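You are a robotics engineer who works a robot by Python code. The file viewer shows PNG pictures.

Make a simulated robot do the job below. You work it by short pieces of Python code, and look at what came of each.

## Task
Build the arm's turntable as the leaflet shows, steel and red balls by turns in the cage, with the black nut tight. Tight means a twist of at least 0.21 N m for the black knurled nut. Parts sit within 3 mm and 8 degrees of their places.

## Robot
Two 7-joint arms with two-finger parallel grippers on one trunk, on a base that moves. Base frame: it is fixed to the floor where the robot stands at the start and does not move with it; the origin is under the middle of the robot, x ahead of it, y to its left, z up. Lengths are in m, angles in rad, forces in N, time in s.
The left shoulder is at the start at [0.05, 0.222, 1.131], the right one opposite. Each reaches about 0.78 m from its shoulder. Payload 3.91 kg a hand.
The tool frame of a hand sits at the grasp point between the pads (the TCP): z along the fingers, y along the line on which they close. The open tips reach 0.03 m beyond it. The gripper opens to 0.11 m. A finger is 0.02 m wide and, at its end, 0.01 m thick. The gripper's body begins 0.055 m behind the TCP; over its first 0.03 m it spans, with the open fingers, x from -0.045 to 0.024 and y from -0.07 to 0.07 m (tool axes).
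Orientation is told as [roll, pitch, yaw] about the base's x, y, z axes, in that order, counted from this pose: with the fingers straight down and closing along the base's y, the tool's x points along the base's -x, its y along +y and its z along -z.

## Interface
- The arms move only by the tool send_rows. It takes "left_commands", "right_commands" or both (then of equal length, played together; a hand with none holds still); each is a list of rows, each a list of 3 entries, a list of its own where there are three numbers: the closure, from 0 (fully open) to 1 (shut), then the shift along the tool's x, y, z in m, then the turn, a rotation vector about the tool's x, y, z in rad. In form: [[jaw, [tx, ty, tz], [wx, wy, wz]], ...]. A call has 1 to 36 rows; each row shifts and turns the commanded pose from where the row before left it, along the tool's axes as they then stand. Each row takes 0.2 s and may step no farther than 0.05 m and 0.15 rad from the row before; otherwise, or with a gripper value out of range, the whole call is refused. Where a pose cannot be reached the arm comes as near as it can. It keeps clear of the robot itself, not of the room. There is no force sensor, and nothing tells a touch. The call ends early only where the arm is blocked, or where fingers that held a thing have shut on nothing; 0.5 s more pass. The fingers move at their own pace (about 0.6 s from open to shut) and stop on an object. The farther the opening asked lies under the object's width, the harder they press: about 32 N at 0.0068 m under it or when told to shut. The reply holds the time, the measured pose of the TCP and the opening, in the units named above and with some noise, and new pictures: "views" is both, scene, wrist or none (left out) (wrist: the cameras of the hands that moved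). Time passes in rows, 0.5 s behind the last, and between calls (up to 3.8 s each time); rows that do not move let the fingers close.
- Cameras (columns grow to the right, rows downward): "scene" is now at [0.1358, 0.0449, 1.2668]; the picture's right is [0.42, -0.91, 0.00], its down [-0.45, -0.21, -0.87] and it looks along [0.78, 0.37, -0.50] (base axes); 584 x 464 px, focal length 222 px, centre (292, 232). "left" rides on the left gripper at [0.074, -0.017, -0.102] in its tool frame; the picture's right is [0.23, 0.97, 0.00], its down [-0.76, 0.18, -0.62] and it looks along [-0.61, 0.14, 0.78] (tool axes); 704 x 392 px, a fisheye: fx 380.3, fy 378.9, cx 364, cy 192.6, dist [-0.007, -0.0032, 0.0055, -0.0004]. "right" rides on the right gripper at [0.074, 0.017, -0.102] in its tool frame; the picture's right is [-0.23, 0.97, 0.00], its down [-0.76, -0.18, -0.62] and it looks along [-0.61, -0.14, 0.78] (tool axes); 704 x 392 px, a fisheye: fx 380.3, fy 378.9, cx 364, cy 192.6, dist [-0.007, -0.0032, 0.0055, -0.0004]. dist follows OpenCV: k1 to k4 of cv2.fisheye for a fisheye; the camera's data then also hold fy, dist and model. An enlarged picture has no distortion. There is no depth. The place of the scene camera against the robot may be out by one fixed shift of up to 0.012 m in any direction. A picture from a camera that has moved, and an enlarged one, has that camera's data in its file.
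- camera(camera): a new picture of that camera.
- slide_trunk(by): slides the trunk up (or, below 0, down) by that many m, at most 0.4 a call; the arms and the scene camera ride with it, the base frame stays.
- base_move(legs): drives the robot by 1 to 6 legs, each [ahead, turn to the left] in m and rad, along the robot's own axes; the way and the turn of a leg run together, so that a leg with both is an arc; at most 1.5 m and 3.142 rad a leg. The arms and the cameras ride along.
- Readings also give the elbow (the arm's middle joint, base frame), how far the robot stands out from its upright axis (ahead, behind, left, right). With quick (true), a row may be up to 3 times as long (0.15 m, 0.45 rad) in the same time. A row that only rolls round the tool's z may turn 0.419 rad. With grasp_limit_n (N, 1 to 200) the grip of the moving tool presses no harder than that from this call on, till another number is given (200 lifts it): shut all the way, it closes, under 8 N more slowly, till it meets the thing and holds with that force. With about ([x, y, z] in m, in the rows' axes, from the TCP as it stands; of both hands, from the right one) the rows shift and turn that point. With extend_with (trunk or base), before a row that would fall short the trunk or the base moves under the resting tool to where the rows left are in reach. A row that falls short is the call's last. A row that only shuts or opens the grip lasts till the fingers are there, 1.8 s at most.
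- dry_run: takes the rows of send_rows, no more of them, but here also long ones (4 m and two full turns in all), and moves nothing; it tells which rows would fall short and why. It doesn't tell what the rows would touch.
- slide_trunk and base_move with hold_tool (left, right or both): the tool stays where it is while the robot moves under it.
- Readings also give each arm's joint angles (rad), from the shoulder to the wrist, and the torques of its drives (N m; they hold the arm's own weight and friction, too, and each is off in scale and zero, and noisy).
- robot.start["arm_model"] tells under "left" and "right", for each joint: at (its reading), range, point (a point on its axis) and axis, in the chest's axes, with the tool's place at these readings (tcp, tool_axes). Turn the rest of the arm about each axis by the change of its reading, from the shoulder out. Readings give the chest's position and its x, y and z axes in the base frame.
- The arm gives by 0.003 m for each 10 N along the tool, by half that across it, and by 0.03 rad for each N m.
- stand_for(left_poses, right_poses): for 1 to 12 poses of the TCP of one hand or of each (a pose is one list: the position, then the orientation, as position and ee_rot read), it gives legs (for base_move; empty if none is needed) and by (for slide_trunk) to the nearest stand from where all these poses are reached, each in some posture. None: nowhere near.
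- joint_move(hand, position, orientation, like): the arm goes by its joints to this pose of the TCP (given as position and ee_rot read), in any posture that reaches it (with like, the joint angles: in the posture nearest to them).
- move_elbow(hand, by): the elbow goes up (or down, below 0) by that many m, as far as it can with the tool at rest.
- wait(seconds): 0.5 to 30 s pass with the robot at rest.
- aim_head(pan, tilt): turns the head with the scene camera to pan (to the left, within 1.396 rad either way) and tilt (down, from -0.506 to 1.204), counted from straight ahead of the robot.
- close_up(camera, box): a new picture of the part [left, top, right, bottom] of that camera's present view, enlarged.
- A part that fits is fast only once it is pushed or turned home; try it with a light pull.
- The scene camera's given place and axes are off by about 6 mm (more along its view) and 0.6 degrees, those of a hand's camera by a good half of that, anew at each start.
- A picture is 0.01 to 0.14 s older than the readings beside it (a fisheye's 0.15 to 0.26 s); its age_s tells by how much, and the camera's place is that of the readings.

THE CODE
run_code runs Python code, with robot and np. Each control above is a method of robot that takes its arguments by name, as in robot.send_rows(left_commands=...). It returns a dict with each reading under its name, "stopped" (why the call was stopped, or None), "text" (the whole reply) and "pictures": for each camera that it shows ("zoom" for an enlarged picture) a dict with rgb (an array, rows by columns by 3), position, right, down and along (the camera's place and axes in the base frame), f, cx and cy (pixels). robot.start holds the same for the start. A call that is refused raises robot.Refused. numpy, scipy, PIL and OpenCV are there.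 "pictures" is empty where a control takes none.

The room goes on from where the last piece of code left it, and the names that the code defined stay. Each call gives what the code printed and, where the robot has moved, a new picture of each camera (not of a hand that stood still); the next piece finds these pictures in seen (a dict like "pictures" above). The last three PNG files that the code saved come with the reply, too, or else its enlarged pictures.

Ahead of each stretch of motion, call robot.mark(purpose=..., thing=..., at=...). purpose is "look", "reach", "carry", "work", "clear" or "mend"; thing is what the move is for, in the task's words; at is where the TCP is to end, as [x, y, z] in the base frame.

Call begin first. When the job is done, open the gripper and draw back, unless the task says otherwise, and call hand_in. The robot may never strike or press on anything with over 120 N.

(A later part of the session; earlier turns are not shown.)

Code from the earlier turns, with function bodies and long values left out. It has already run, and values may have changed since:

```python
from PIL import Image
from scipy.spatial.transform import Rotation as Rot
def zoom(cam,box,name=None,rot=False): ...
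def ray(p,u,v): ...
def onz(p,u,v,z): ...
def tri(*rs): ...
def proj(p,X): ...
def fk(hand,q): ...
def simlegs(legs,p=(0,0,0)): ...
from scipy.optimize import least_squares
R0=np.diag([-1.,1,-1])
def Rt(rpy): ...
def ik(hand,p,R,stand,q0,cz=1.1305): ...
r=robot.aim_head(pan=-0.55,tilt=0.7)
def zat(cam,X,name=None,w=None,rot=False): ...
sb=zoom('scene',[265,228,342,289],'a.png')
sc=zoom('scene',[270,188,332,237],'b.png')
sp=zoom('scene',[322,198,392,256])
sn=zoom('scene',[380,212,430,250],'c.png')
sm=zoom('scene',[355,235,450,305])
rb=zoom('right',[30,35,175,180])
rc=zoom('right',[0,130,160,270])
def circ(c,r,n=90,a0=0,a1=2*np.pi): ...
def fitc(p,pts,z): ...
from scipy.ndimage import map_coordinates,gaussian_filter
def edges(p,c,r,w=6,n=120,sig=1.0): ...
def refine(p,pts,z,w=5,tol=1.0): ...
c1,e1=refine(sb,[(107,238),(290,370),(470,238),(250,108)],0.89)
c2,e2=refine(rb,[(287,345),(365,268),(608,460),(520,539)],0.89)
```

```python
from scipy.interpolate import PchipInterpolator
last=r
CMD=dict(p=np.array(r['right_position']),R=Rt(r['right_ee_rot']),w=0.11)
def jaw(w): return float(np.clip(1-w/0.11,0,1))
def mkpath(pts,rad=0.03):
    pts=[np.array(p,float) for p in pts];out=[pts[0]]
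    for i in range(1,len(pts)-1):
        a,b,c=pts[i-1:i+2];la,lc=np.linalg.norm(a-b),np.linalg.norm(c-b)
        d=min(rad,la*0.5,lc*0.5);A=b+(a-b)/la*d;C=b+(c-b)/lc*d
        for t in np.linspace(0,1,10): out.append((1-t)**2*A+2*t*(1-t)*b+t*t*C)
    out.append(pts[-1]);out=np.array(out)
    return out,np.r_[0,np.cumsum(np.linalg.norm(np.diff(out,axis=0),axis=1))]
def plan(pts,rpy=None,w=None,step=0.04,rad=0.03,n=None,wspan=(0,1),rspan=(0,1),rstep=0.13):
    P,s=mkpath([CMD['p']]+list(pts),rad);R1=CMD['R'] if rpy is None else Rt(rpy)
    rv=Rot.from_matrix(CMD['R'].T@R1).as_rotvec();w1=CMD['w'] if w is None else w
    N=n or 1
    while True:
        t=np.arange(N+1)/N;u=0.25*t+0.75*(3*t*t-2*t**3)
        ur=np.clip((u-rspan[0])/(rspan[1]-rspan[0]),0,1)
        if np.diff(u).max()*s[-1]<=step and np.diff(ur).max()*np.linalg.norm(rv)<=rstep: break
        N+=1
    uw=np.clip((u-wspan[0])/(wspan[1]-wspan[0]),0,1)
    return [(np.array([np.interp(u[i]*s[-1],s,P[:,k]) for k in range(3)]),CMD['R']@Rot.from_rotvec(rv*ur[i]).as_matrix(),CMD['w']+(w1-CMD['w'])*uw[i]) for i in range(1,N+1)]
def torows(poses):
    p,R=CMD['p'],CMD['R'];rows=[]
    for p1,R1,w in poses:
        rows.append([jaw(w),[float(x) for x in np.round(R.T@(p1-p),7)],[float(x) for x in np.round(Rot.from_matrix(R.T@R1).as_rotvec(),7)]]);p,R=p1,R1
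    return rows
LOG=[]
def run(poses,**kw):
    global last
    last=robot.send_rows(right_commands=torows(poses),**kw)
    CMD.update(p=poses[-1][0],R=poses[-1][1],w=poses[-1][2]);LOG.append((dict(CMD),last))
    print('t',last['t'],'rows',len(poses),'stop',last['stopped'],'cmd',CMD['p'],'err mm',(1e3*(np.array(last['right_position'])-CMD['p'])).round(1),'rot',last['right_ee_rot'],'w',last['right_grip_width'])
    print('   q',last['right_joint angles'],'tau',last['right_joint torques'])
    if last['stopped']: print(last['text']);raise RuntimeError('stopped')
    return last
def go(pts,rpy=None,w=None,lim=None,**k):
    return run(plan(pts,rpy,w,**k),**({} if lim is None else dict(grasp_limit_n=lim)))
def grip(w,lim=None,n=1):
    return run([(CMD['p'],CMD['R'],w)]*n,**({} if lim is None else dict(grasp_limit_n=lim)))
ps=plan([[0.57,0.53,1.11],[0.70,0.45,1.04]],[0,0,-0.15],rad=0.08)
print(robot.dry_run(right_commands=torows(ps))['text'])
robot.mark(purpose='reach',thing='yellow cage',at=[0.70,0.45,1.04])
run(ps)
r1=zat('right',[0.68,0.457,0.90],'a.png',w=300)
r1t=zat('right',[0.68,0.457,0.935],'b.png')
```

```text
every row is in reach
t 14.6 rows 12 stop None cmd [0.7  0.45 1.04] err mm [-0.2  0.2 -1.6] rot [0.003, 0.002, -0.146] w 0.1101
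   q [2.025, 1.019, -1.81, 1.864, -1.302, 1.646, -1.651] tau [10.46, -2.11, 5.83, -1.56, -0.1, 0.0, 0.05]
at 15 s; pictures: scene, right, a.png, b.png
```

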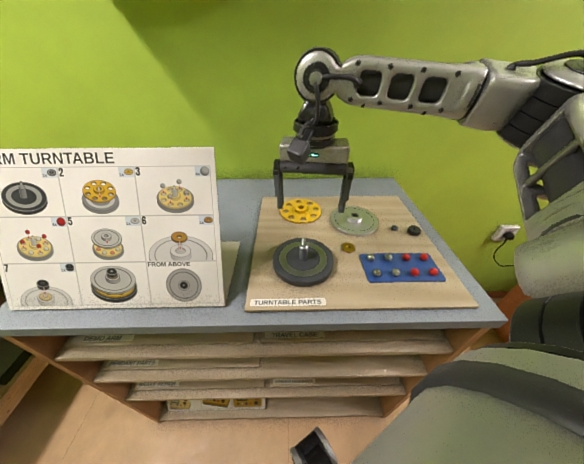

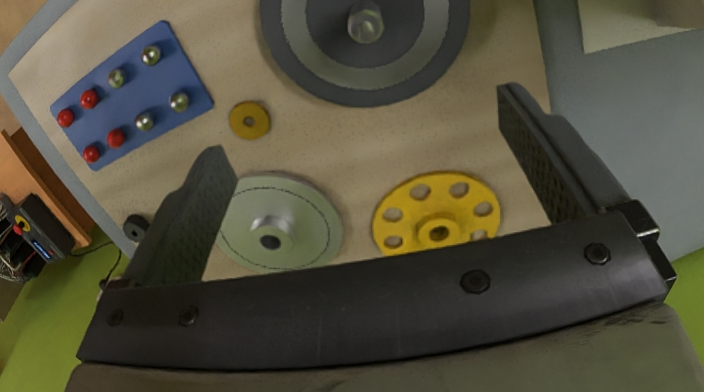

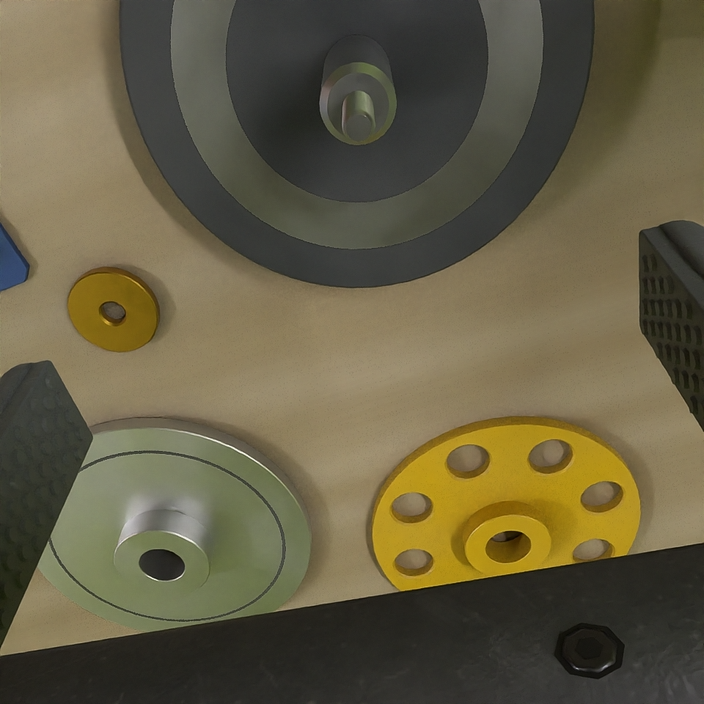

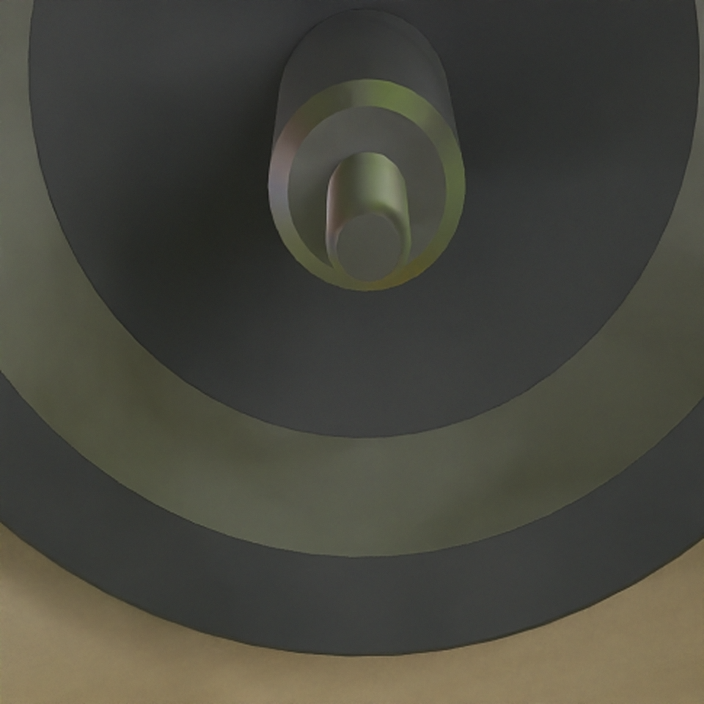

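```python
def sv(p,n): Image.fromarray(p['rgb']).save(n+'.jpg',quality=95)
r1c=zoom('right',[368,150,508,290],'a.png')
r1p=zoom('right',[185,95,370,280],'b.png')
r1m=zoom('right',[45,15,220,190],'c.png')
r1n=zoom('right',[90,180,190,280]);sv(r1n,'r1n')
r1f=zoom('right',[160,120,280,240]);sv(r1f,'r1f')
r1g=zoom('right',[470,70,590,190]);sv(r1g,'r1g')
s1=zoom('scene',[265,150,362,227]);sv(s1,'s1')
```

```text
at 15 s; pictures: a.png, b.png, c.png
```

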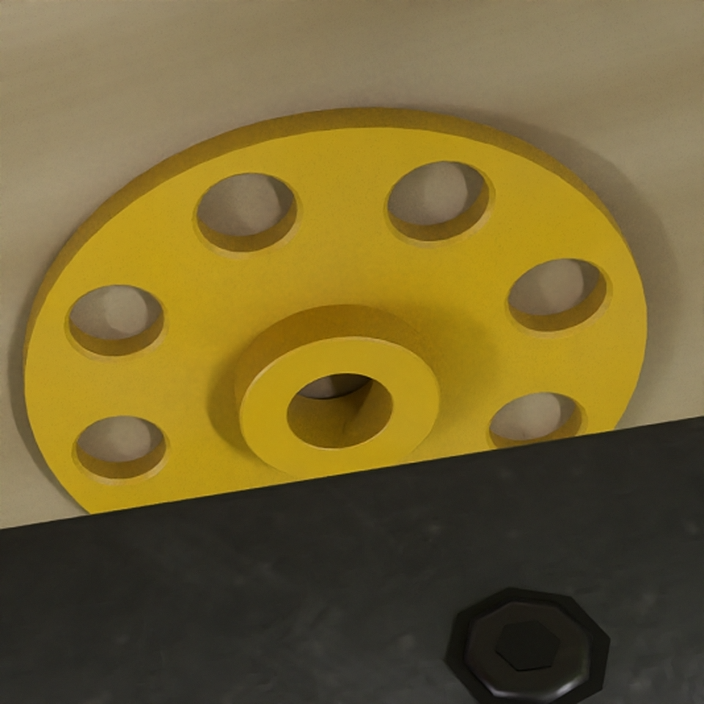

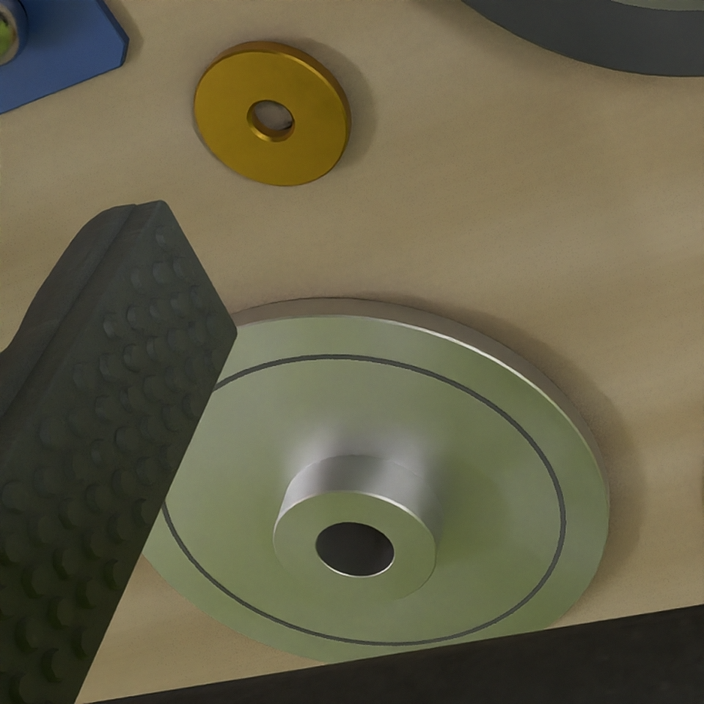

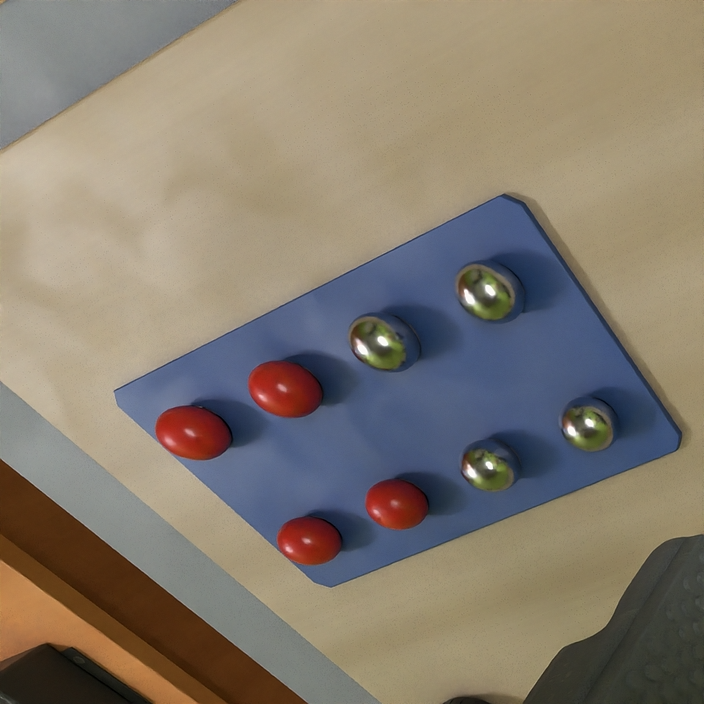

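View /workdir/runs/start0/sp.jpg

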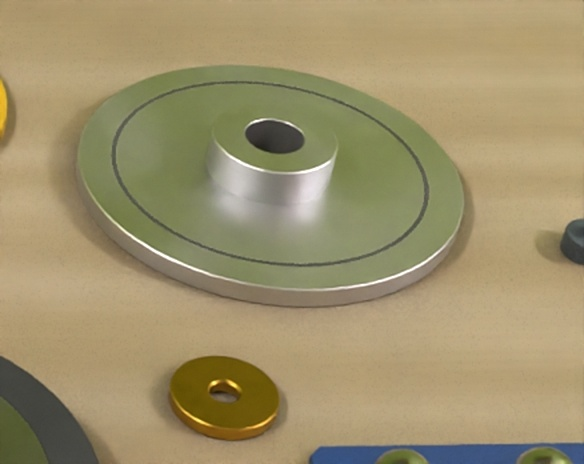

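View /workdir/runs/start0/sm.jpg

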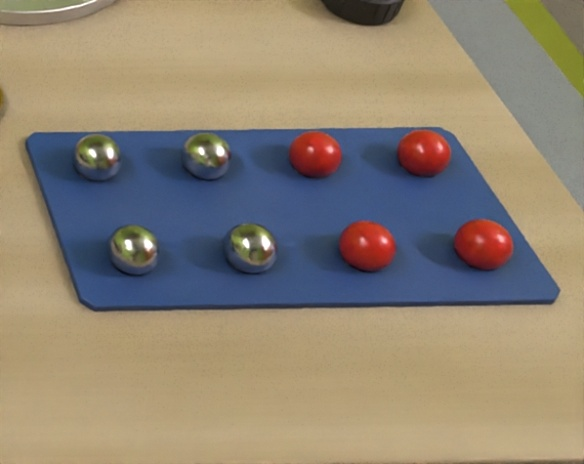

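View /workdir/runs/start0/s1.jpg

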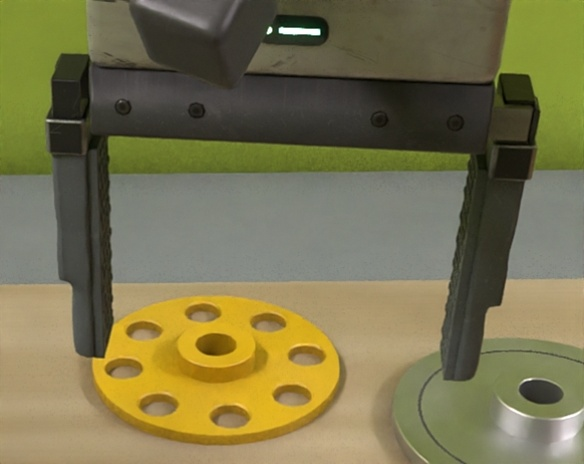

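```python
OBS=[];PAR={'cam_right':np.zeros(6),'cam_scene':np.zeros(6)}
def camof(p): return 'scene' if p['rgb'].shape[1]==584 else 'right'
def vid(p): return 'v_'+'_'.join('%.4f'%x for x in p['position'])
def cor(p,P=None):
    P=P or PAR;c=P['cam_'+camof(p)].copy()
    if camof(p)=='right': c=c+P.get(vid(p),0)
    M=np.stack([p['right'],p['down'],p['along']],1);M2=M@Rot.from_rotvec(c[3:]).as_matrix()
    q=dict(p);q.update(position=p['position']+M@c[:3],right=M2[:,0],down=M2[:,1],along=M2[:,2]);return q
def rays(p,e):
    e=np.atleast_2d(e);d=p['along']+((e[:,0]-p['cx'])/p['f'])[:,None]*p['right']+((e[:,1]-p['cy'])/p['f'])[:,None]*p['down']
    return d/np.linalg.norm(d,axis=1)[:,None]
def regv(p):
    if camof(p)=='right': PAR.setdefault(vid(p),np.zeros(6))
def addc(p,part,name,pts=None,z=None,auto=True,w=5):
    k=part+'.'+name
    if z is None: z=PAR[k][0]
    if pts is None: pts=np.r_[PAR[part],PAR[k]]
    if auto: c,e=refine(cor(p),pts,z,w=w)
    else: e=np.array(pts,float);c=fitc(cor(p),e,z)
    PAR.setdefault(part,c[:2]);PAR.setdefault(k,c[2:]);regv(p)
    OBS.append(('c',p,part,k,e));print(k,len(e),c)
def addp(p,name,uv,z=0.88):
    PAR.setdefault(name,onz(cor(p),uv[0],uv[1],z));regv(p);OBS.append(('p',p,name,name,np.array(uv,float)))
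def ores(o,P):
    t,p,part,k,e=o;q=cor(p,P)
    if t=='c':
        d=rays(q,e);L=(P[k][0]-q['position'][2])/d[:,2];X=(q['position']+d*L[:,None])[:,:2]-P[part]
        rr=np.linalg.norm(X,axis=1);n=X/rr[:,None];g=np.sqrt(1+((n*d[:,:2]).sum(1)/d[:,2])**2)
        return (rr-P[k][1])/L/g/0.0005*min(1,np.sqrt(10/len(e)))*(0.5 if len(e)<10 else 1)
    d=rays(q,e)[0];X=P[k]-q['position'];return np.cross(X/np.linalg.norm(X),d)/0.001
def ba(show=True):
    keys=list(PAR);sz=np.cumsum([0]+[len(PAR[k]) for k in keys])
    un=lambda x:{k:x[sz[i]:sz[i+1]] for i,k in enumerate(keys)}
    x=np.concatenate([PAR[k] for k in keys]);ix={k:np.arange(sz[i],sz[i+1]) for i,k in enumerate(keys)}
    pw=np.zeros(len(x))
    for k in keys:
        if k=='cam_right':pw[ix[k]]=1/np.r_[[.003]*3,[.006]*3]
        elif k=='cam_scene':pw[ix[k]]=1/np.r_[[.008]*3,[.012]*3]
        elif k[:2]=='v_':pw[ix[k]]=1/np.r_[[.0003]*3,[.001]*3]
    for it in range(8):
        H=np.diag(pw**2+1.0);g=pw**2*x
        for o in OBS:
            r=ores(o,un(x));ks={'cam_'+camof(o[1]),o[2],o[3]}|({vid(o[1])} if vid(o[1]) in ix else set())
            I=np.concatenate([ix[k] for k in ks]);J=np.zeros((len(r),len(I)))
            for j,i in enumerate(I):
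                x2=x.copy();x2[i]+=1e-6;J[:,j]=(ores(o,un(x2))-r)/1e-6
            wt=1 if it<3 else 1/(1+(r@r)/16)
            H[np.ix_(I,I)]+=wt*J.T@J;g[I]+=wt*J.T@r
        x=x-np.linalg.solve(H,g)
    PAR.update(un(x));sd=un(np.sqrt(np.diag(np.linalg.inv(H))))
    for k in keys:
        if show is True or (show and k.startswith(show)): print(k,PAR[k],'sd mm',(1e3*sd[k]).round(1))
    print('bad',[(i,o[3],round(float(np.linalg.norm(ores(o,PAR))),1)) for i,o in enumerate(OBS) if np.linalg.norm(ores(o,PAR))>3])
addc(sb,'base','ro',[(107,238),(290,370),(470,238),(250,108)],0.89)
addc(sb,'base','ri',[(161,230),(290,325),(417,230),(240,148)],0.89)
addc(rb,'base','ro',[(287,345),(365,268),(608,460),(520,539)])
addc(rb,'base','ri',[(338,370),(395,315),(565,452),(505,506)])
addc(r1,'base','ro',[(170,40),(358,248),(543,40),(230,184)])
addc(r1t,'base','ro',[(2,373),(365,556),(702,402)])
addc(r1t,'base','ri',[(29,70),(365,437),(699,60)])
addc(r1t,'base','sh',[(288,190),(367,106),(446,190),(310,250)],0.926)
addp(r1t,'tip',(369,247),0.946);addp(sb,'tip',(295,77));addp(rb,'tip',(339,490))
addc(sb,'base','sh',[(266,128),(293,147),(320,129),(275,115),(312,116)],auto=False)
addc(sc,'cage','hole',[(259,182),(291,164),(324,182),(292,200)],0.88)
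addc(rc,'cage','hole',[(561,437),(578,428),(601,443),(585,453)])
addc(r1c,'cage','hole',[(287,413),(340,373),(393,405),(340,447)])
addc(sp,'plate','hole',[(245,134),(272,119),(305,138),(278,153)],0.89)
addc(rb,'plate','hole',[(109,633),(125,623),(166,649),(148,659)])
addc(r1p,'plate','hole',[(316,546),(352,522),(394,551),(358,576)])
addp(sp,'wash',(224,390),0.872);addp(rb,'wash',(177,428));addp(r1p,'wash',(270,120))
for i,(a,b) in enumerate(zip([(134,250),(250,248),(98,158),(207,156),(367,246),(483,244),(315,154),(424,152)],[(490,292),(384,342),(590,424),(491,465),(286,389),(194,433),(397,504),(310,540)])):
    addp(sm,'ball%d'%i,a);addp(r1m,'ball%d'%i,b)
ba()
```

```text
base.ro 117 [0.6754 0.4581 0.89   0.0525]
base.ri 109 [0.6754 0.4581 0.89   0.0373]
base.ro 117 [0.6796 0.4588 0.89   0.0552]
base.ri 111 [0.6796 0.4588 0.89   0.0391]
base.ro 73 [0.6767 0.4596 0.89   0.0551]
base.ro 36 [0.6769 0.4596 0.89   0.0551]
base.ri 70 [0.6768 0.4597 0.89   0.0392]
base.sh 105 [0.6776 0.4595 0.926  0.0082]
base.sh 5 [0.6784 0.4577 0.926  0.0074]
cage.hole 119 [0.8888 0.4494 0.88   0.0101]
cage.hole 120 [0.9034 0.4447 0.88   0.0107]
cage.hole 120 [0.8986 0.4511 0.88   0.0109]
plate.hole 120 [0.8305 0.3046 0.89   0.0098]
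plate.hole 120 [0.8432 0.2945 0.89   0.0104]
plate.hole 120 [0.8397 0.2972 0.89   0.0106]
cam_right [-0.0001 -0.0017  0.0006  0.0033  0.0003  0.003 ] sd mm [2.2 2.5 2.6 1.7 2.9 3.5]
cam_scene [-0.0035  0.001  -0.0181  0.0069 -0.0004  0.0011] sd mm [1.5 2.4 2.1 1.9 3.6 3.1]
base [0.6745 0.4611] sd mm [2.8 2.1]
base.ro [0.8916 0.0544] sd mm [3.3 0.3]
base.ri [0.8917 0.0386] sd mm [3.3 0.2]
v_0.4601_0.6900_1.2170 [-0.      0.     -0.     -0.0005 -0.0002 -0.0005] sd mm [0.3 0.3 0.3 0.9 0.9 0.8]
v_0.6287_0.4772_1.1412 [ 0.     -0.      0.      0.0006  0.0002  0.0006] sd mm [0.3 0.3 0.3 0.9 0.9 0.8]
base.sh [0.9314 0.0079] sd mm [3.2 0.1]
tip [0.6744 0.4611 0.9509] sd mm [2.8 2.1 3.2]
cage [0.8846 0.4529] sd mm [4.  2.9]
cage.hole [0.8896 0.0104] sd mm [3.3 0.1]
plate [0.8307 0.3039] sd mm [3.7 2.7]
plate.hole [0.8954 0.0102] sd mm [3.3 0.1]
wash [0.7194 0.3445 0.8793] sd mm [3.1 2.2 3.5]
ball0 [0.6328 0.303  0.8822] sd mm [2.5 2.  3.4]
ball1 [0.6321 0.2618 0.8825] sd mm [2.5 2.1 3.4]
ball2 [0.6775 0.3022 0.8818] sd mm [2.8 2.2 3.5]
ball3 [0.6769 0.2608 0.882 ] sd mm [2.8 2.3 3.5]
ball4 [0.6317 0.2201 0.8824] sd mm [2.6 2.2 3.4]
ball5 [0.6312 0.1786 0.8826] sd mm [2.6 2.4 3.5]
ball6 [0.6761 0.2197 0.8828] sd mm [2.8 2.4 3.5]
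ball7 [0.6755 0.1782 0.8828] sd mm [2.9 2.6 3.5]
bad []
at 15 s; pictures: none, as the robot has not moved
```

```python
YAW=-0.6
robot.mark(purpose='reach',thing='yellow cage',at=[0.885,0.453,0.94])
go([[0.885,0.453,0.99],[0.885,0.453,0.94]],[0,0,YAW],w=0.058,rad=0.05)
r2=zat('right',[0.885,0.453,0.885],'a.png',w=300)
r2h=zat('right',[0.885,0.453,0.895],'b.png',w=190)
s2=zat('scene',[0.885,0.453,0.90],'c.png',w=70)
```

```text
t 16.7 rows 8 stop None cmd [0.885 0.453 0.94 ] err mm [-0.2 -0.2  0.2] rot [-0.002, 0.001, -0.596] w 0.0579
   q [1.696, 0.674, -1.864, 0.894, -1.358, 1.47, -1.831] tau [15.19, -0.23, 4.56, -1.64, -0.07, -0.05, -0.01]
at 17 s; pictures: scene, right, a.png, b.png, c.png
```

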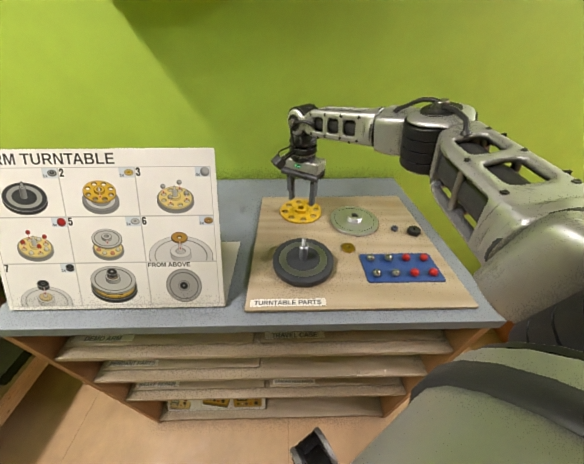

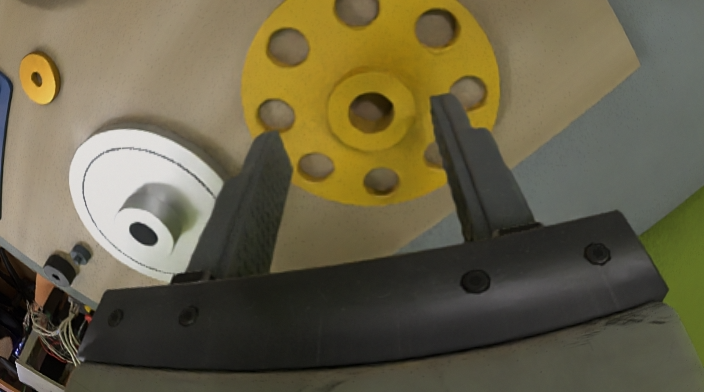

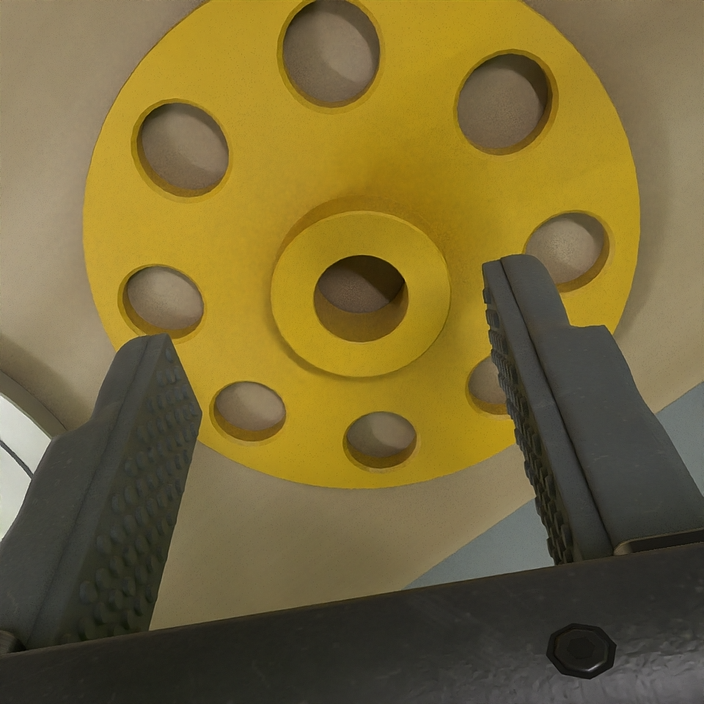

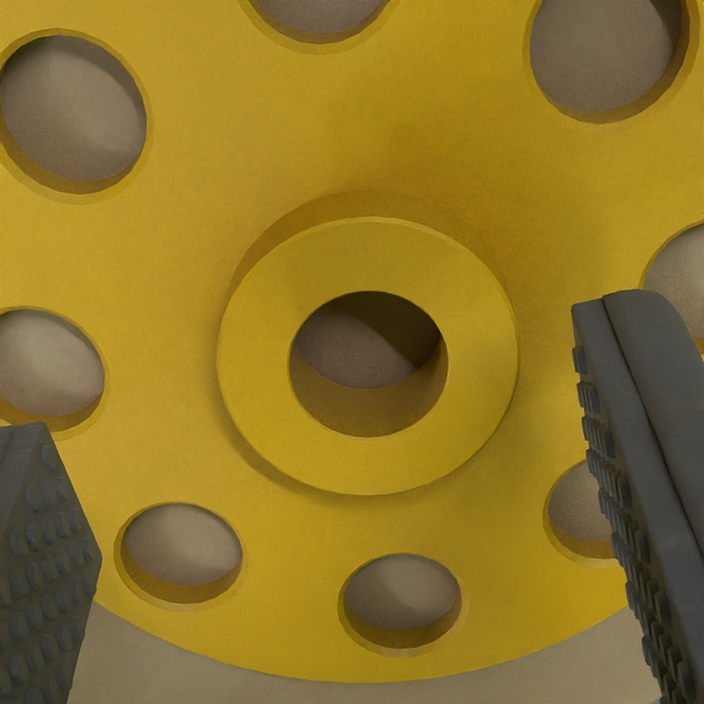

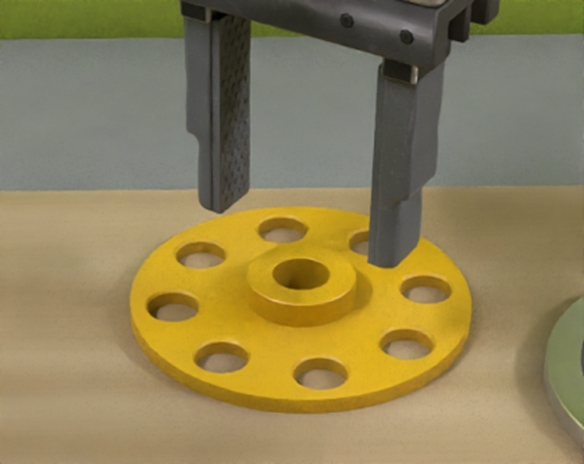

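```python
_ores=ores
PAR['fing']=np.array([0.01,0.001,0.03])
def ores(o,P):
    if o[0]=='f':
        uv,sx,sy,w,tp,tR=o[4];q=cor(o[1],P);a,d,z=P['fing']
        X=tp+tR@np.array([sx*a,sy*(w/2+d),z])-q['position']
        if camof(o[1])=='right':
            P2=dict(P);P2.pop(vid(o[1]),None);q=cor(o[1],P2);X=tp+tR@np.array([sx*a,sy*(w/2+d),z])-q['position']
        return np.r_[np.cross(X,rays(q,uv)[0])/0.0005,(z-0.03)/0.003]
    return _ores(o,P)
def addf(p,uv,sx,sy,rd):
    OBS.append(('f',p,'fing','fing',(np.array(uv,float),sx,sy,rd['right_grip_width'],np.array(rd['right_position']),Rt(rd['right_ee_rot']))))
A,B=LOG[0][1],LOG[1][1]
addf(r1p,(163,200),1,-1,A);addf(r1p,(237,331),-1,-1,A);addf(r1,(639,231),1,1,A)
addf(r2h,(44,422),1,-1,B);addf(r2h,(102,556),-1,-1,B);addf(r2h,(571,305),1,1,B)
addf(s2,(219,213),1,1,B);addf(s2,(249,192),-1,1,B);addf(s2,(368,263),1,-1,B);addf(s1,(104,357),1,1,A);addf(s1,(441,379),1,-1,A)
addc(r2h,'cage','hole',[(289,367),(368,291),(449,360),(368,437)])
addc(r2h,'cage','hub',[(217,360),(370,216),(518,355),(368,495)],0.889)
addc(r1c,'cage','hub',[(239,415),(340,336),(440,400),(425,444),(260,461)],auto=False)
r2p=zoom('right',[65,120,225,280],'a.png');r2w=zoom('right',[0,30,100,130],'b.png');r2n=zoom('right',[20,220,120,320],'c.png')
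addc(r2p,'plate','hole',w=10)
ba()
```

```text
cage.hole 120 [0.8859 0.4553 0.8896 0.0103]
cage.hub 105 [0.886  0.4552 0.889  0.0196]
cage.hub 5 [0.8854 0.4529 0.889  0.0201]
plate.hole 102 [0.8324 0.3073 0.8954 0.0104]
cam_right [ 0.0032 -0.0002  0.0038  0.0024 -0.0003  0.0032] sd mm [0.3 0.6 0.9 1.3 1.1 1.3]
cam_scene [-0.0059  0.001  -0.0174  0.0077  0.0006  0.0014] sd mm [0.7 1.  1.  1.4 1.3 1.4]
base [0.6792 0.4626] sd mm [0.4 0.2]
base.ro [0.8875 0.055 ] sd mm [1.  0.1]
base.ri [0.8875 0.039 ] sd mm [1.  0.1]
v_0.4601_0.6900_1.2170 [-0.0001  0.0002 -0.0001 -0.0009 -0.0007 -0.0009] sd mm [0.3 0.3 0.3 0.9 0.8 0.8]
v_0.6287_0.4772_1.1412 [-0.     -0.0001  0.      0.0008  0.      0.0008] sd mm [0.2 0.2 0.3 0.8 0.8 0.7]
base.sh [0.9276 0.008 ] sd mm [1.1 0. ]
tip [0.6791 0.4626 0.9474] sd mm [0.5 0.3 1.1]
cage [0.8914 0.4541] sd mm [0.5 0.3]
cage.hole [0.8856 0.0105] sd mm [1. 0.]
plate [0.837  0.3036] sd mm [0.5 0.4]
plate.hole [0.8915 0.0105] sd mm [1. 0.]
wash [0.7245 0.3447 0.875 ] sd mm [0.7 0.6 1.4]
ball0 [0.6369 0.3028 0.8779] sd mm [0.5 0.7 1.4]
ball1 [0.6362 0.2611 0.8783] sd mm [0.6 0.8 1.4]
ball2 [0.6821 0.302  0.8775] sd mm [0.6 0.8 1.4]
ball3 [0.6814 0.2601 0.8778] sd mm [0.7 0.9 1.5]
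ball4 [0.6357 0.2189 0.8782] sd mm [0.6 1.  1.4]
ball5 [0.6352 0.177  0.8784] sd mm [0.6 1.1 1.4]
ball6 [0.6806 0.2185 0.8786] sd mm [0.7 1.1 1.4]
ball7 [0.68   0.1766 0.8786] sd mm [0.7 1.2 1.5]
fing [0.0096 0.001  0.0298] sd mm [0.2 0.2 0.9]
v_0.8337_0.5079_1.0423 [-0.      0.0001  0.0001 -0.      0.0003  0.0001] sd mm [0.3 0.2 0.3 0.9 1.  0.9]
cage.hub [0.8853 0.0199] sd mm [1.  0.1]
bad []
at 17 s; pictures: a.png, b.png, c.png
```

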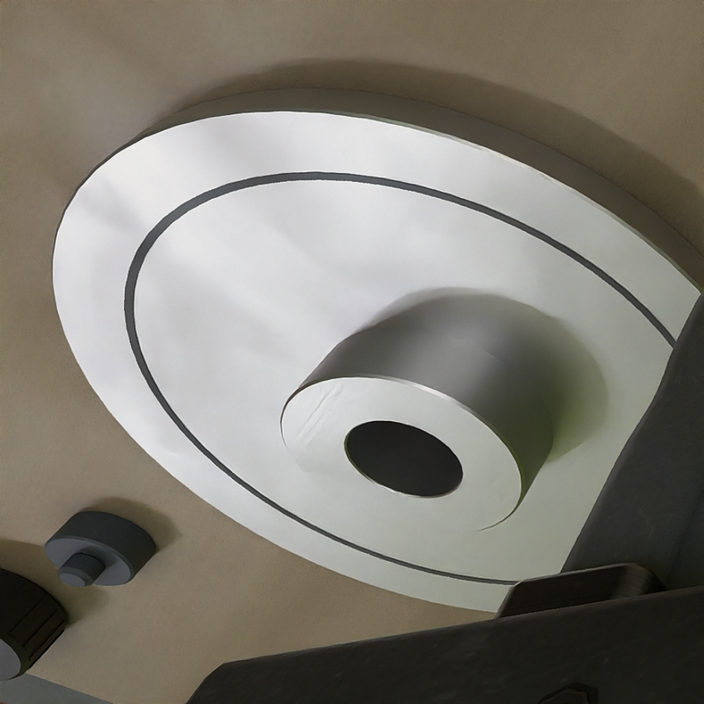

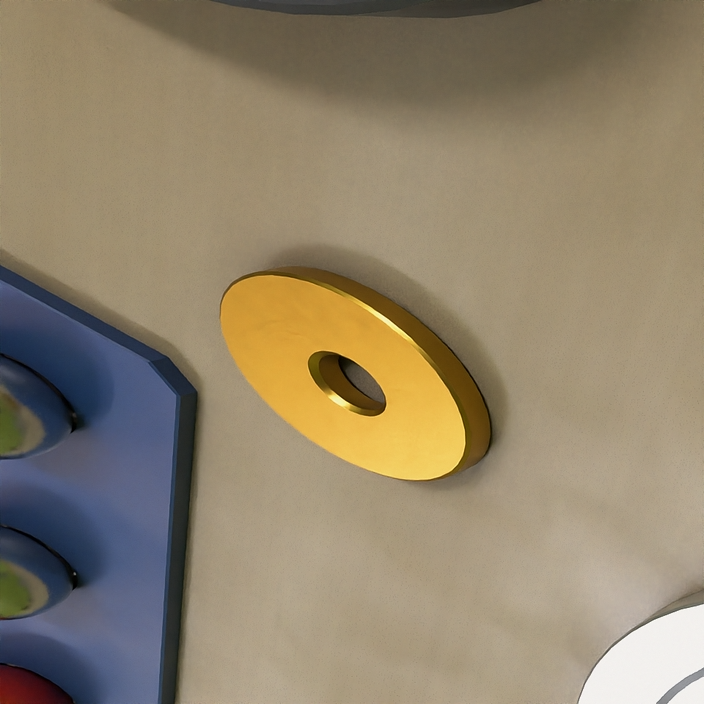

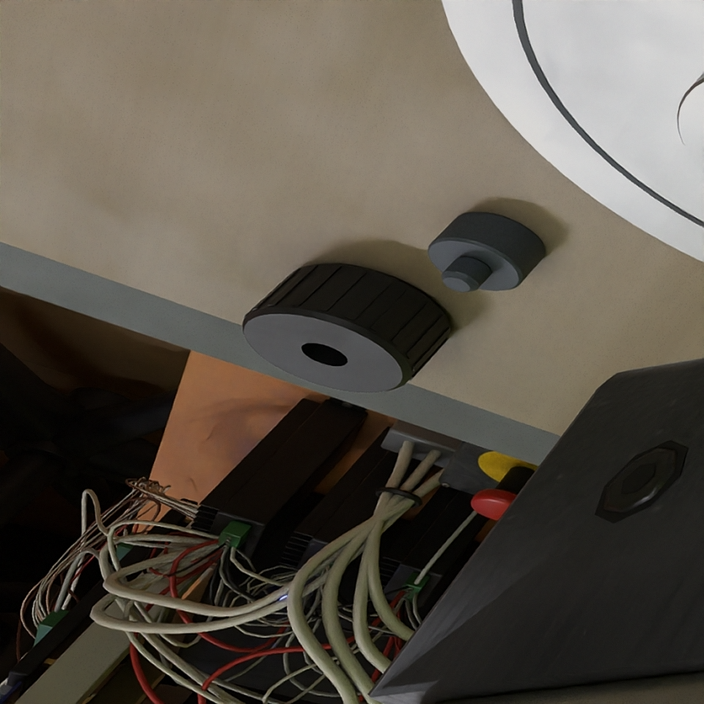

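```python
def zr_on_axis(p,pts,xy,z0=0.88,r=None):
    q=cor(p)
    f=lambda x:np.array([np.linalg.norm(onz(q,u,v,x[0])[:2]-xy)-(r or x[1]) for u,v in pts])*1e3
    return least_squares(f,[z0,0.02]).x
c=PAR['cage']
print('hole bottom',zr_on_axis(r2h,[(365,388),(320,376),(410,376)],c,0.87,0.0105))
print('hub foot',zr_on_axis(r1c,[(335,304)],c,0.875,0.02),zr_on_axis(sc,[(292,242)],c,0.875,0.02))
print('disk top',zr_on_axis(r1c,[(370,127),(25,385),(647,320),(91,513),(615,431)],c,0.875),zr_on_axis(sc,[(292,106),(292,324),(98,212),(484,212)],c,0.875))
print('disk bottom',zr_on_axis(r1c,[(370,107)],c,0.87,0.062),zr_on_axis(sc,[(292,339)],c,0.87,0.062))
for pts in ([(137,145),(175,103),(228,155),(190,197)],[(457,108),(510,54),(552,98),(500,150)],[(347,440),(381,411),(416,438),(381,468)]):
    cc=refine(cor(r2),pts,0.8745)[0];print(cc,np.linalg.norm(cc[:2]-c),np.degrees(np.arctan2(*(cc[:2]-c)[::-1])))
addp(r2w,'wash',(347,384));addp(r2n,'nutp',(324,354),0.885);addp(sn,'nutp',(407,207))
ba(('wash','nutp','cage','base'))
```

```text
hole bottom [0.8717 0.02  ]
hub foot [0.8759 0.02  ] [0.8761 0.02  ]
disk top [0.8761 0.0627] [0.8759 0.0628]
disk bottom [0.8685 0.02  ] [0.8695 0.02  ]
[0.8448 0.4499 0.8745 0.0095] 0.04687858257937347 -174.8356018776597
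[0.8875 0.5008 0.8745 0.0095] 0.046861941981232766 94.87155058758621
[0.9275 0.4238 0.8745 0.0096] 0.04712709164201947 -40.1307895269537
base [0.6792 0.4625] sd mm [0.4 0.2]
base.ro [0.8875 0.055 ] sd mm [1.  0.1]
base.ri [0.8875 0.039 ] sd mm [1.  0.1]
base.sh [0.9275 0.008 ] sd mm [1.1 0. ]
cage [0.8914 0.4541] sd mm [0.5 0.3]
cage.hole [0.8856 0.0105] sd mm [1. 0.]
wash [0.7248 0.3444 0.8745] sd mm [0.5 0.4 1.1]
cage.hub [0.8853 0.0199] sd mm [1.  0.1]
nutp [0.7791 0.1539 0.8836] sd mm [0.7 1.  1.2]
bad []
at 17 s; pictures: none, as the robot has not moved
```

```python
c=PAR['cage']
robot.mark(purpose='reach',thing='yellow cage',at=[c[0],c[1],0.908])
go([[c[0],c[1],0.925],[c[0],c[1],0.908]],w=0.052,step=0.015)
r3=zat('right',[c[0],c[1],0.8856],'a.png',w=190)
addc(r3,'cage','hole',w=10)
grip(0,lim=20)
r4=zat('right',[c[0],c[1],0.8856],'b.png',w=190)
s4=zat('scene',[c[0],c[1],0.89],'c.png',w=70)
print(refine(cor(r4),np.r_[c,PAR['cage.hole']],0.8856,w=12)[0])
```

```text
t 17.7 rows 3 stop None cmd [0.8914 0.4541 0.908 ] err mm [ 0.8  1.5 -1.1] rot [0.003, -0.005, -0.598] w 0.0518
   q [1.627, 0.642, -1.862, 0.833, -1.367, 1.408, -1.857] tau [15.44, 0.59, 4.29, -1.1, -0.08, 0.0, 0.09]
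cage.hole 120 [0.8922 0.4562 0.8856 0.0104]
t 18.7 rows 1 stop None cmd [0.8914 0.4541 0.908 ] err mm [-1.2  0.7  0.2] rot [0.003, -0.005, -0.598] w 0.0389
   q [1.627, 0.644, -1.862, 0.836, -1.367, 1.407, -1.857] tau [15.22, -0.36, 4.36, -1.62, -0.02, 0.12, 0.03]
[0.8934 0.4549 0.8856 0.0105]
at 19 s; pictures: scene, right, a.png, b.png, c.png
```

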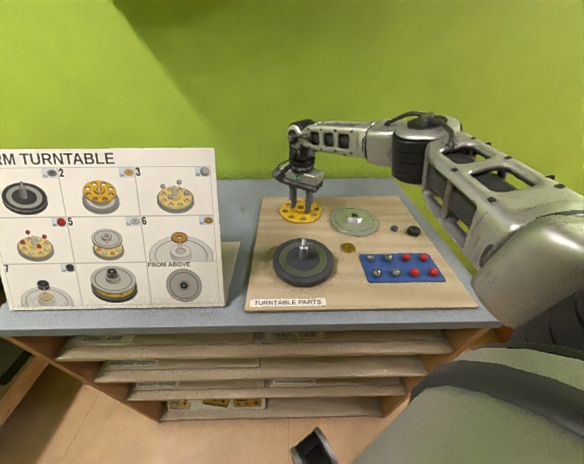

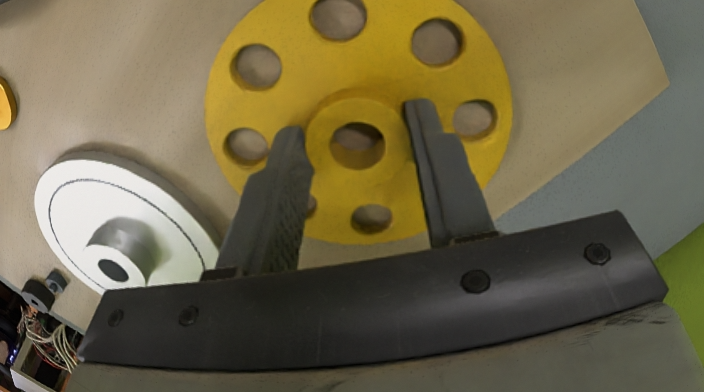

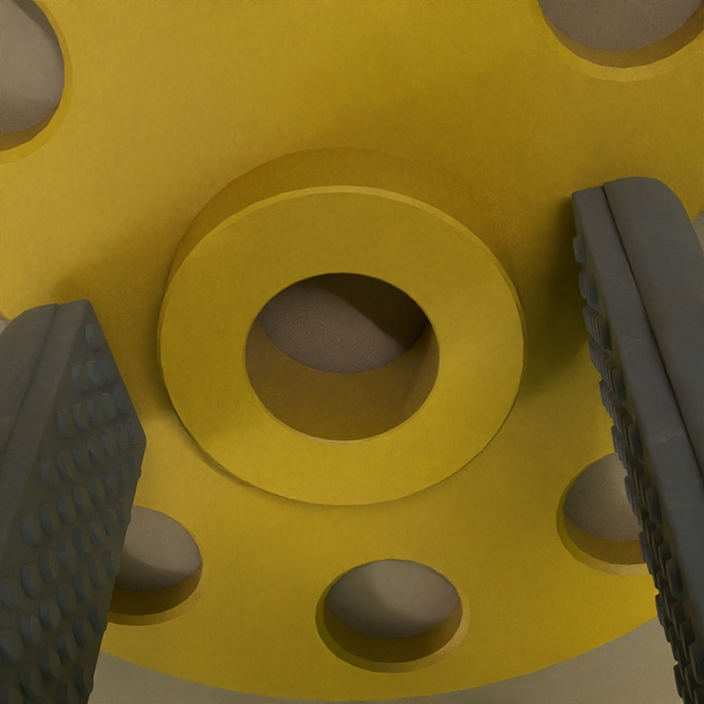

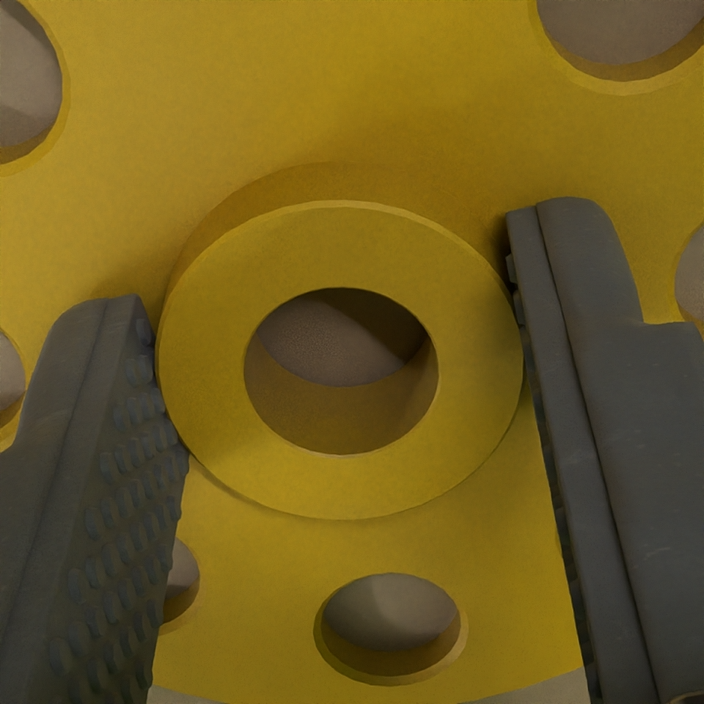

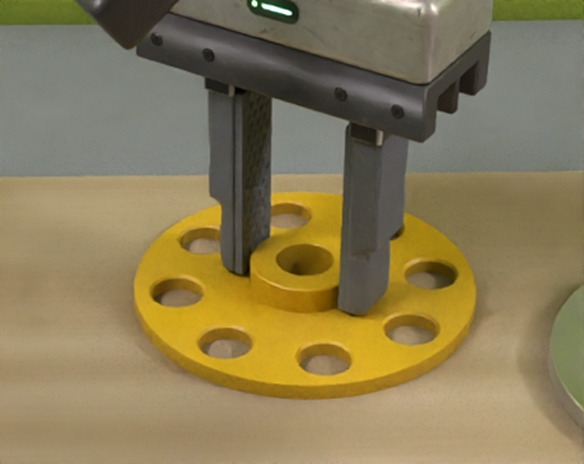

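```python
CM=np.array([[-0.226,0.974,0],[-0.7617,-0.1768,-0.6233],[-0.6072,-0.141,0.782]]).T
def fkw(rd):
    p,R,_,_=fk('right',rd['right_joint angles']);C=np.array(rd['chest axes']).T
    return np.array(rd['chest position'])+C@p,Rot.from_matrix(C@R@R0).as_euler('xyz')
for (cm,rd),p in zip(LOG,[r1,r2,r3,r4]):
    R=Rt(rd['right_ee_rot'])
    print(cm['p'],rd['right_position'],rd['right_ee_rot'],fkw(rd),rd['chest position'],rd['chest axes'][0])
    print('   cam in tool',R.T@(p['position']-rd['right_position']),R.T@p['right'],R.T@p['along'])
for i in range(3):
    x=robot.camera(camera='right');print(x['taken'],x['pictures']['right']['position'],x['text'])
print(refine(cor(s4),np.r_[c,PAR['cage.hole']],0.8856,w=8)[0],refine(cor(s2),np.r_[c,PAR['cage.hole']],0.8856,w=8)[0])
```

```text
[0.7  0.45 1.04] [0.6998, 0.4502, 1.0384] [0.003, 0.002, -0.146] (array([0.6988, 0.4503, 1.0393]), array([ 0.0019,  0.0011, -0.1453])) [0.2055, 0.4765, 1.1303] [0.8687, 0.4953, 0.0001]
   cam in tool [ 0.0745  0.0167 -0.1026] [-0.2272  0.9739  0.001 ] [-0.6082 -0.1427  0.7809]
[0.885 0.453 0.94 ] [0.8848, 0.4528, 0.9402] [-0.002, 0.001, -0.596] (array([0.8841, 0.4528, 0.94  ]), array([-0.0034,  0.0021, -0.5979])) [0.2055, 0.4765, 1.1311] [0.8687, 0.4953, 0.0001]
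   cam in tool [ 0.0733  0.0167 -0.1021] [-0.2301  0.9732  0.0006] [-0.606  -0.1438  0.7824]
[0.8914 0.4541 0.908 ] [0.8922, 0.4556, 0.9069] [0.003, -0.005, -0.598] (array([0.8908, 0.4556, 0.9079]), array([ 0.0024, -0.0055, -0.5978])) [0.2056, 0.4765, 1.1311] [0.8687, 0.4953, 0.0]
   cam in tool [ 0.0737  0.0171 -0.102 ] [-0.2257  0.9742  0.0015] [-0.6076 -0.142   0.7814]
[0.8914 0.4541 0.908 ] [0.8902, 0.4548, 0.9082] [0.003, -0.005, -0.598] (array([0.8906, 0.4554, 0.9077]), array([ 0.003 , -0.0051, -0.5969])) [0.2056, 0.4765, 1.1311] [0.8687, 0.4953, 0.0]
   cam in tool [ 0.0722  0.0182 -0.101 ] [-0.2262  0.9741  0.0007] [-0.6081 -0.1416  0.7811]
 [0.8402 0.5105 1.0089] taken
 [0.8402 0.5105 1.0089] taken
 [0.8402 0.5105 1.0089] taken
[0.8917 0.4542 0.8856 0.0104] [0.8917 0.4539 0.8856 0.0104]
at 19 s; pictures: none, as the robot has not moved
```

```python
U,_,Vt=np.linalg.svd(CM);CM=U@Vt;CP=np.array([0.074,0.017,-0.102])
def est(rd,p=None):
    bias=np.mean([np.array(l[1]['right_position'])-fkw(l[1])[0] for l in LOG],0)
    a,e=fkw(rd);ps=[a+bias]*4+[np.array(rd['right_position'])];Rs=[Rt(e),Rt(rd['right_ee_rot'])]
    if p is not None:
        Rs.append(np.stack([p['right'],p['down'],p['along']],1)@CM.T);ps.append(p['position']-Rs[0]@CP)
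    return np.mean(ps,0),Rot.from_matrix(np.array(Rs)).mean().as_matrix()
def fixpose(p,rd):
    if camof(p)=='right' and 'tp' not in p:
        t,R=est(rd,p);M=R@CM;p.update(position=t+R@CP,right=M[:,0],down=M[:,1],along=M[:,2],tp=t,tR=R)
    return p
for k in [k for k in PAR if k[:2]=='v_']: del PAR[k]
for ps_,rd in (((rb,rc),r),((r1,r1t,r1c,r1p,r1m,r1n),LOG[0][1]),((r2,r2h,r2p,r2w,r2n),LOG[1][1]),((r3,),LOG[2][1]),((r4,),LOG[3][1])):
    for p in ps_: fixpose(p,rd);regv(p)
_zoom=zoom
def zoom(*a,**k): return fixpose(_zoom(*a,**k),last)
for i,o in enumerate(OBS):
    if o[0]=='f':
        src=r1 if o[4][3]>0.1 else r2;OBS[i]=o[:4]+(o[4][:4]+(src['tp'],src['tR']),)
addc(r4,'cage','hole',w=14)
ba()
b=PAR['base']
robot.mark(purpose='carry',thing='yellow cage',at=[b[0],b[1],0.995])
go([[c[0],c[1],1.005],[b[0]+0.03,b[1],1.005],[b[0],b[1],0.995]],rad=0.06)
r5=zat('right',[b[0],b[1],0.97],'a.png',w=190)
s5=zat('scene',[b[0],b[1],0.93],'b.png',w=110)
```

```text
cage.hole 120 [0.8923 0.4553 0.8856 0.0105]
cam_right [ 0.0026  0.0005  0.0044  0.004  -0.0004  0.0046] sd mm [0.3 0.6 0.9 1.3 1.1 1.3]
cam_scene [-0.0054 -0.0002 -0.0164  0.0059  0.      0.0024] sd mm [0.7 1.  1.  1.3 1.3 1.4]
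base [0.6799 0.4624] sd mm [0.4 0.2]
base.ro [0.8872 0.0549] sd mm [1.  0.1]
base.ri [0.8872 0.039 ] sd mm [1.  0.1]
base.sh [0.9275 0.008 ] sd mm [1. 0.]
tip [0.6799 0.4624 0.9471] sd mm [0.5 0.3 1.1]
cage [0.892  0.4541] sd mm [0.4 0.3]
cage.hole [0.885  0.0105] sd mm [1. 0.]
plate [0.8376 0.3035] sd mm [0.4 0.3]
plate.hole [0.8908 0.0105] sd mm [1. 0.]
wash [0.7255 0.3443 0.8739] sd mm [0.4 0.4 1. ]
ball0 [0.6376 0.3027 0.8774] sd mm [0.5 0.7 1.3]
ball1 [0.6369 0.261  0.8778] sd mm [0.5 0.8 1.4]
ball2 [0.6828 0.3019 0.877 ] sd mm [0.6 0.8 1.4]
ball3 [0.6821 0.26   0.8772] sd mm [0.6 0.9 1.4]
ball4 [0.6364 0.2189 0.8776] sd mm [0.6 1.  1.4]
ball5 [0.6359 0.1769 0.8777] sd mm [0.6 1.1 1.4]
ball6 [0.6813 0.2184 0.8779] sd mm [0.6 1.  1.4]
ball7 [0.6807 0.1765 0.8779] sd mm [0.7 1.2 1.5]
fing [0.0095 0.0009 0.0298] sd mm [0.2 0.2 0.9]
cage.hub [0.8847 0.0199] sd mm [1.  0.1]
nutp [0.78   0.1537 0.8825] sd mm [0.6 1.  1.2]
v_0.4609_0.6900_1.2173 [ 0.     -0.     -0.0001 -0.0004  0.0002 -0.0008] sd mm [0.3 0.3 0.3 0.9 0.8 0.8]
v_0.6289_0.4775_1.1410 [ 0.0002  0.      0.0001  0.0003 -0.0002  0.0004] sd mm [0.2 0.2 0.2 0.8 0.8 0.7]
v_0.8335_0.5084_1.0420 [ 0.0004  0.0002  0.0001 -0.0001  0.001   0.0005] sd mm [0.2 0.2 0.2 0.9 0.9 0.8]
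v_0.8396_0.5113_1.0090 [-0.0004  0.0005 -0.0001 -0.0008 -0.0007 -0.0001] sd mm [0.2 0.2 0.3 0.9 0.9 1. ]
v_0.8391_0.5108_1.0092 [-0.0003 -0.0003  0.0001  0.0005 -0.0005 -0.0001] sd mm [0.2 0.2 0.3 0.9 0.9 1. ]
bad []
t 21.1 rows 10 stop None cmd [0.6799 0.4624 0.995 ] err mm [ 0.3  0.3 -1. ] rot [0.001, -0.004, -0.598] w 0.0389
   q [1.965, 1.007, -1.873, 1.963, -1.368, 1.525, -1.107] tau [10.42, -1.48, 6.26, -1.67, 0.06, -0.02, 0.0]
at 21 s; pictures: scene, right, a.png, b.png
```

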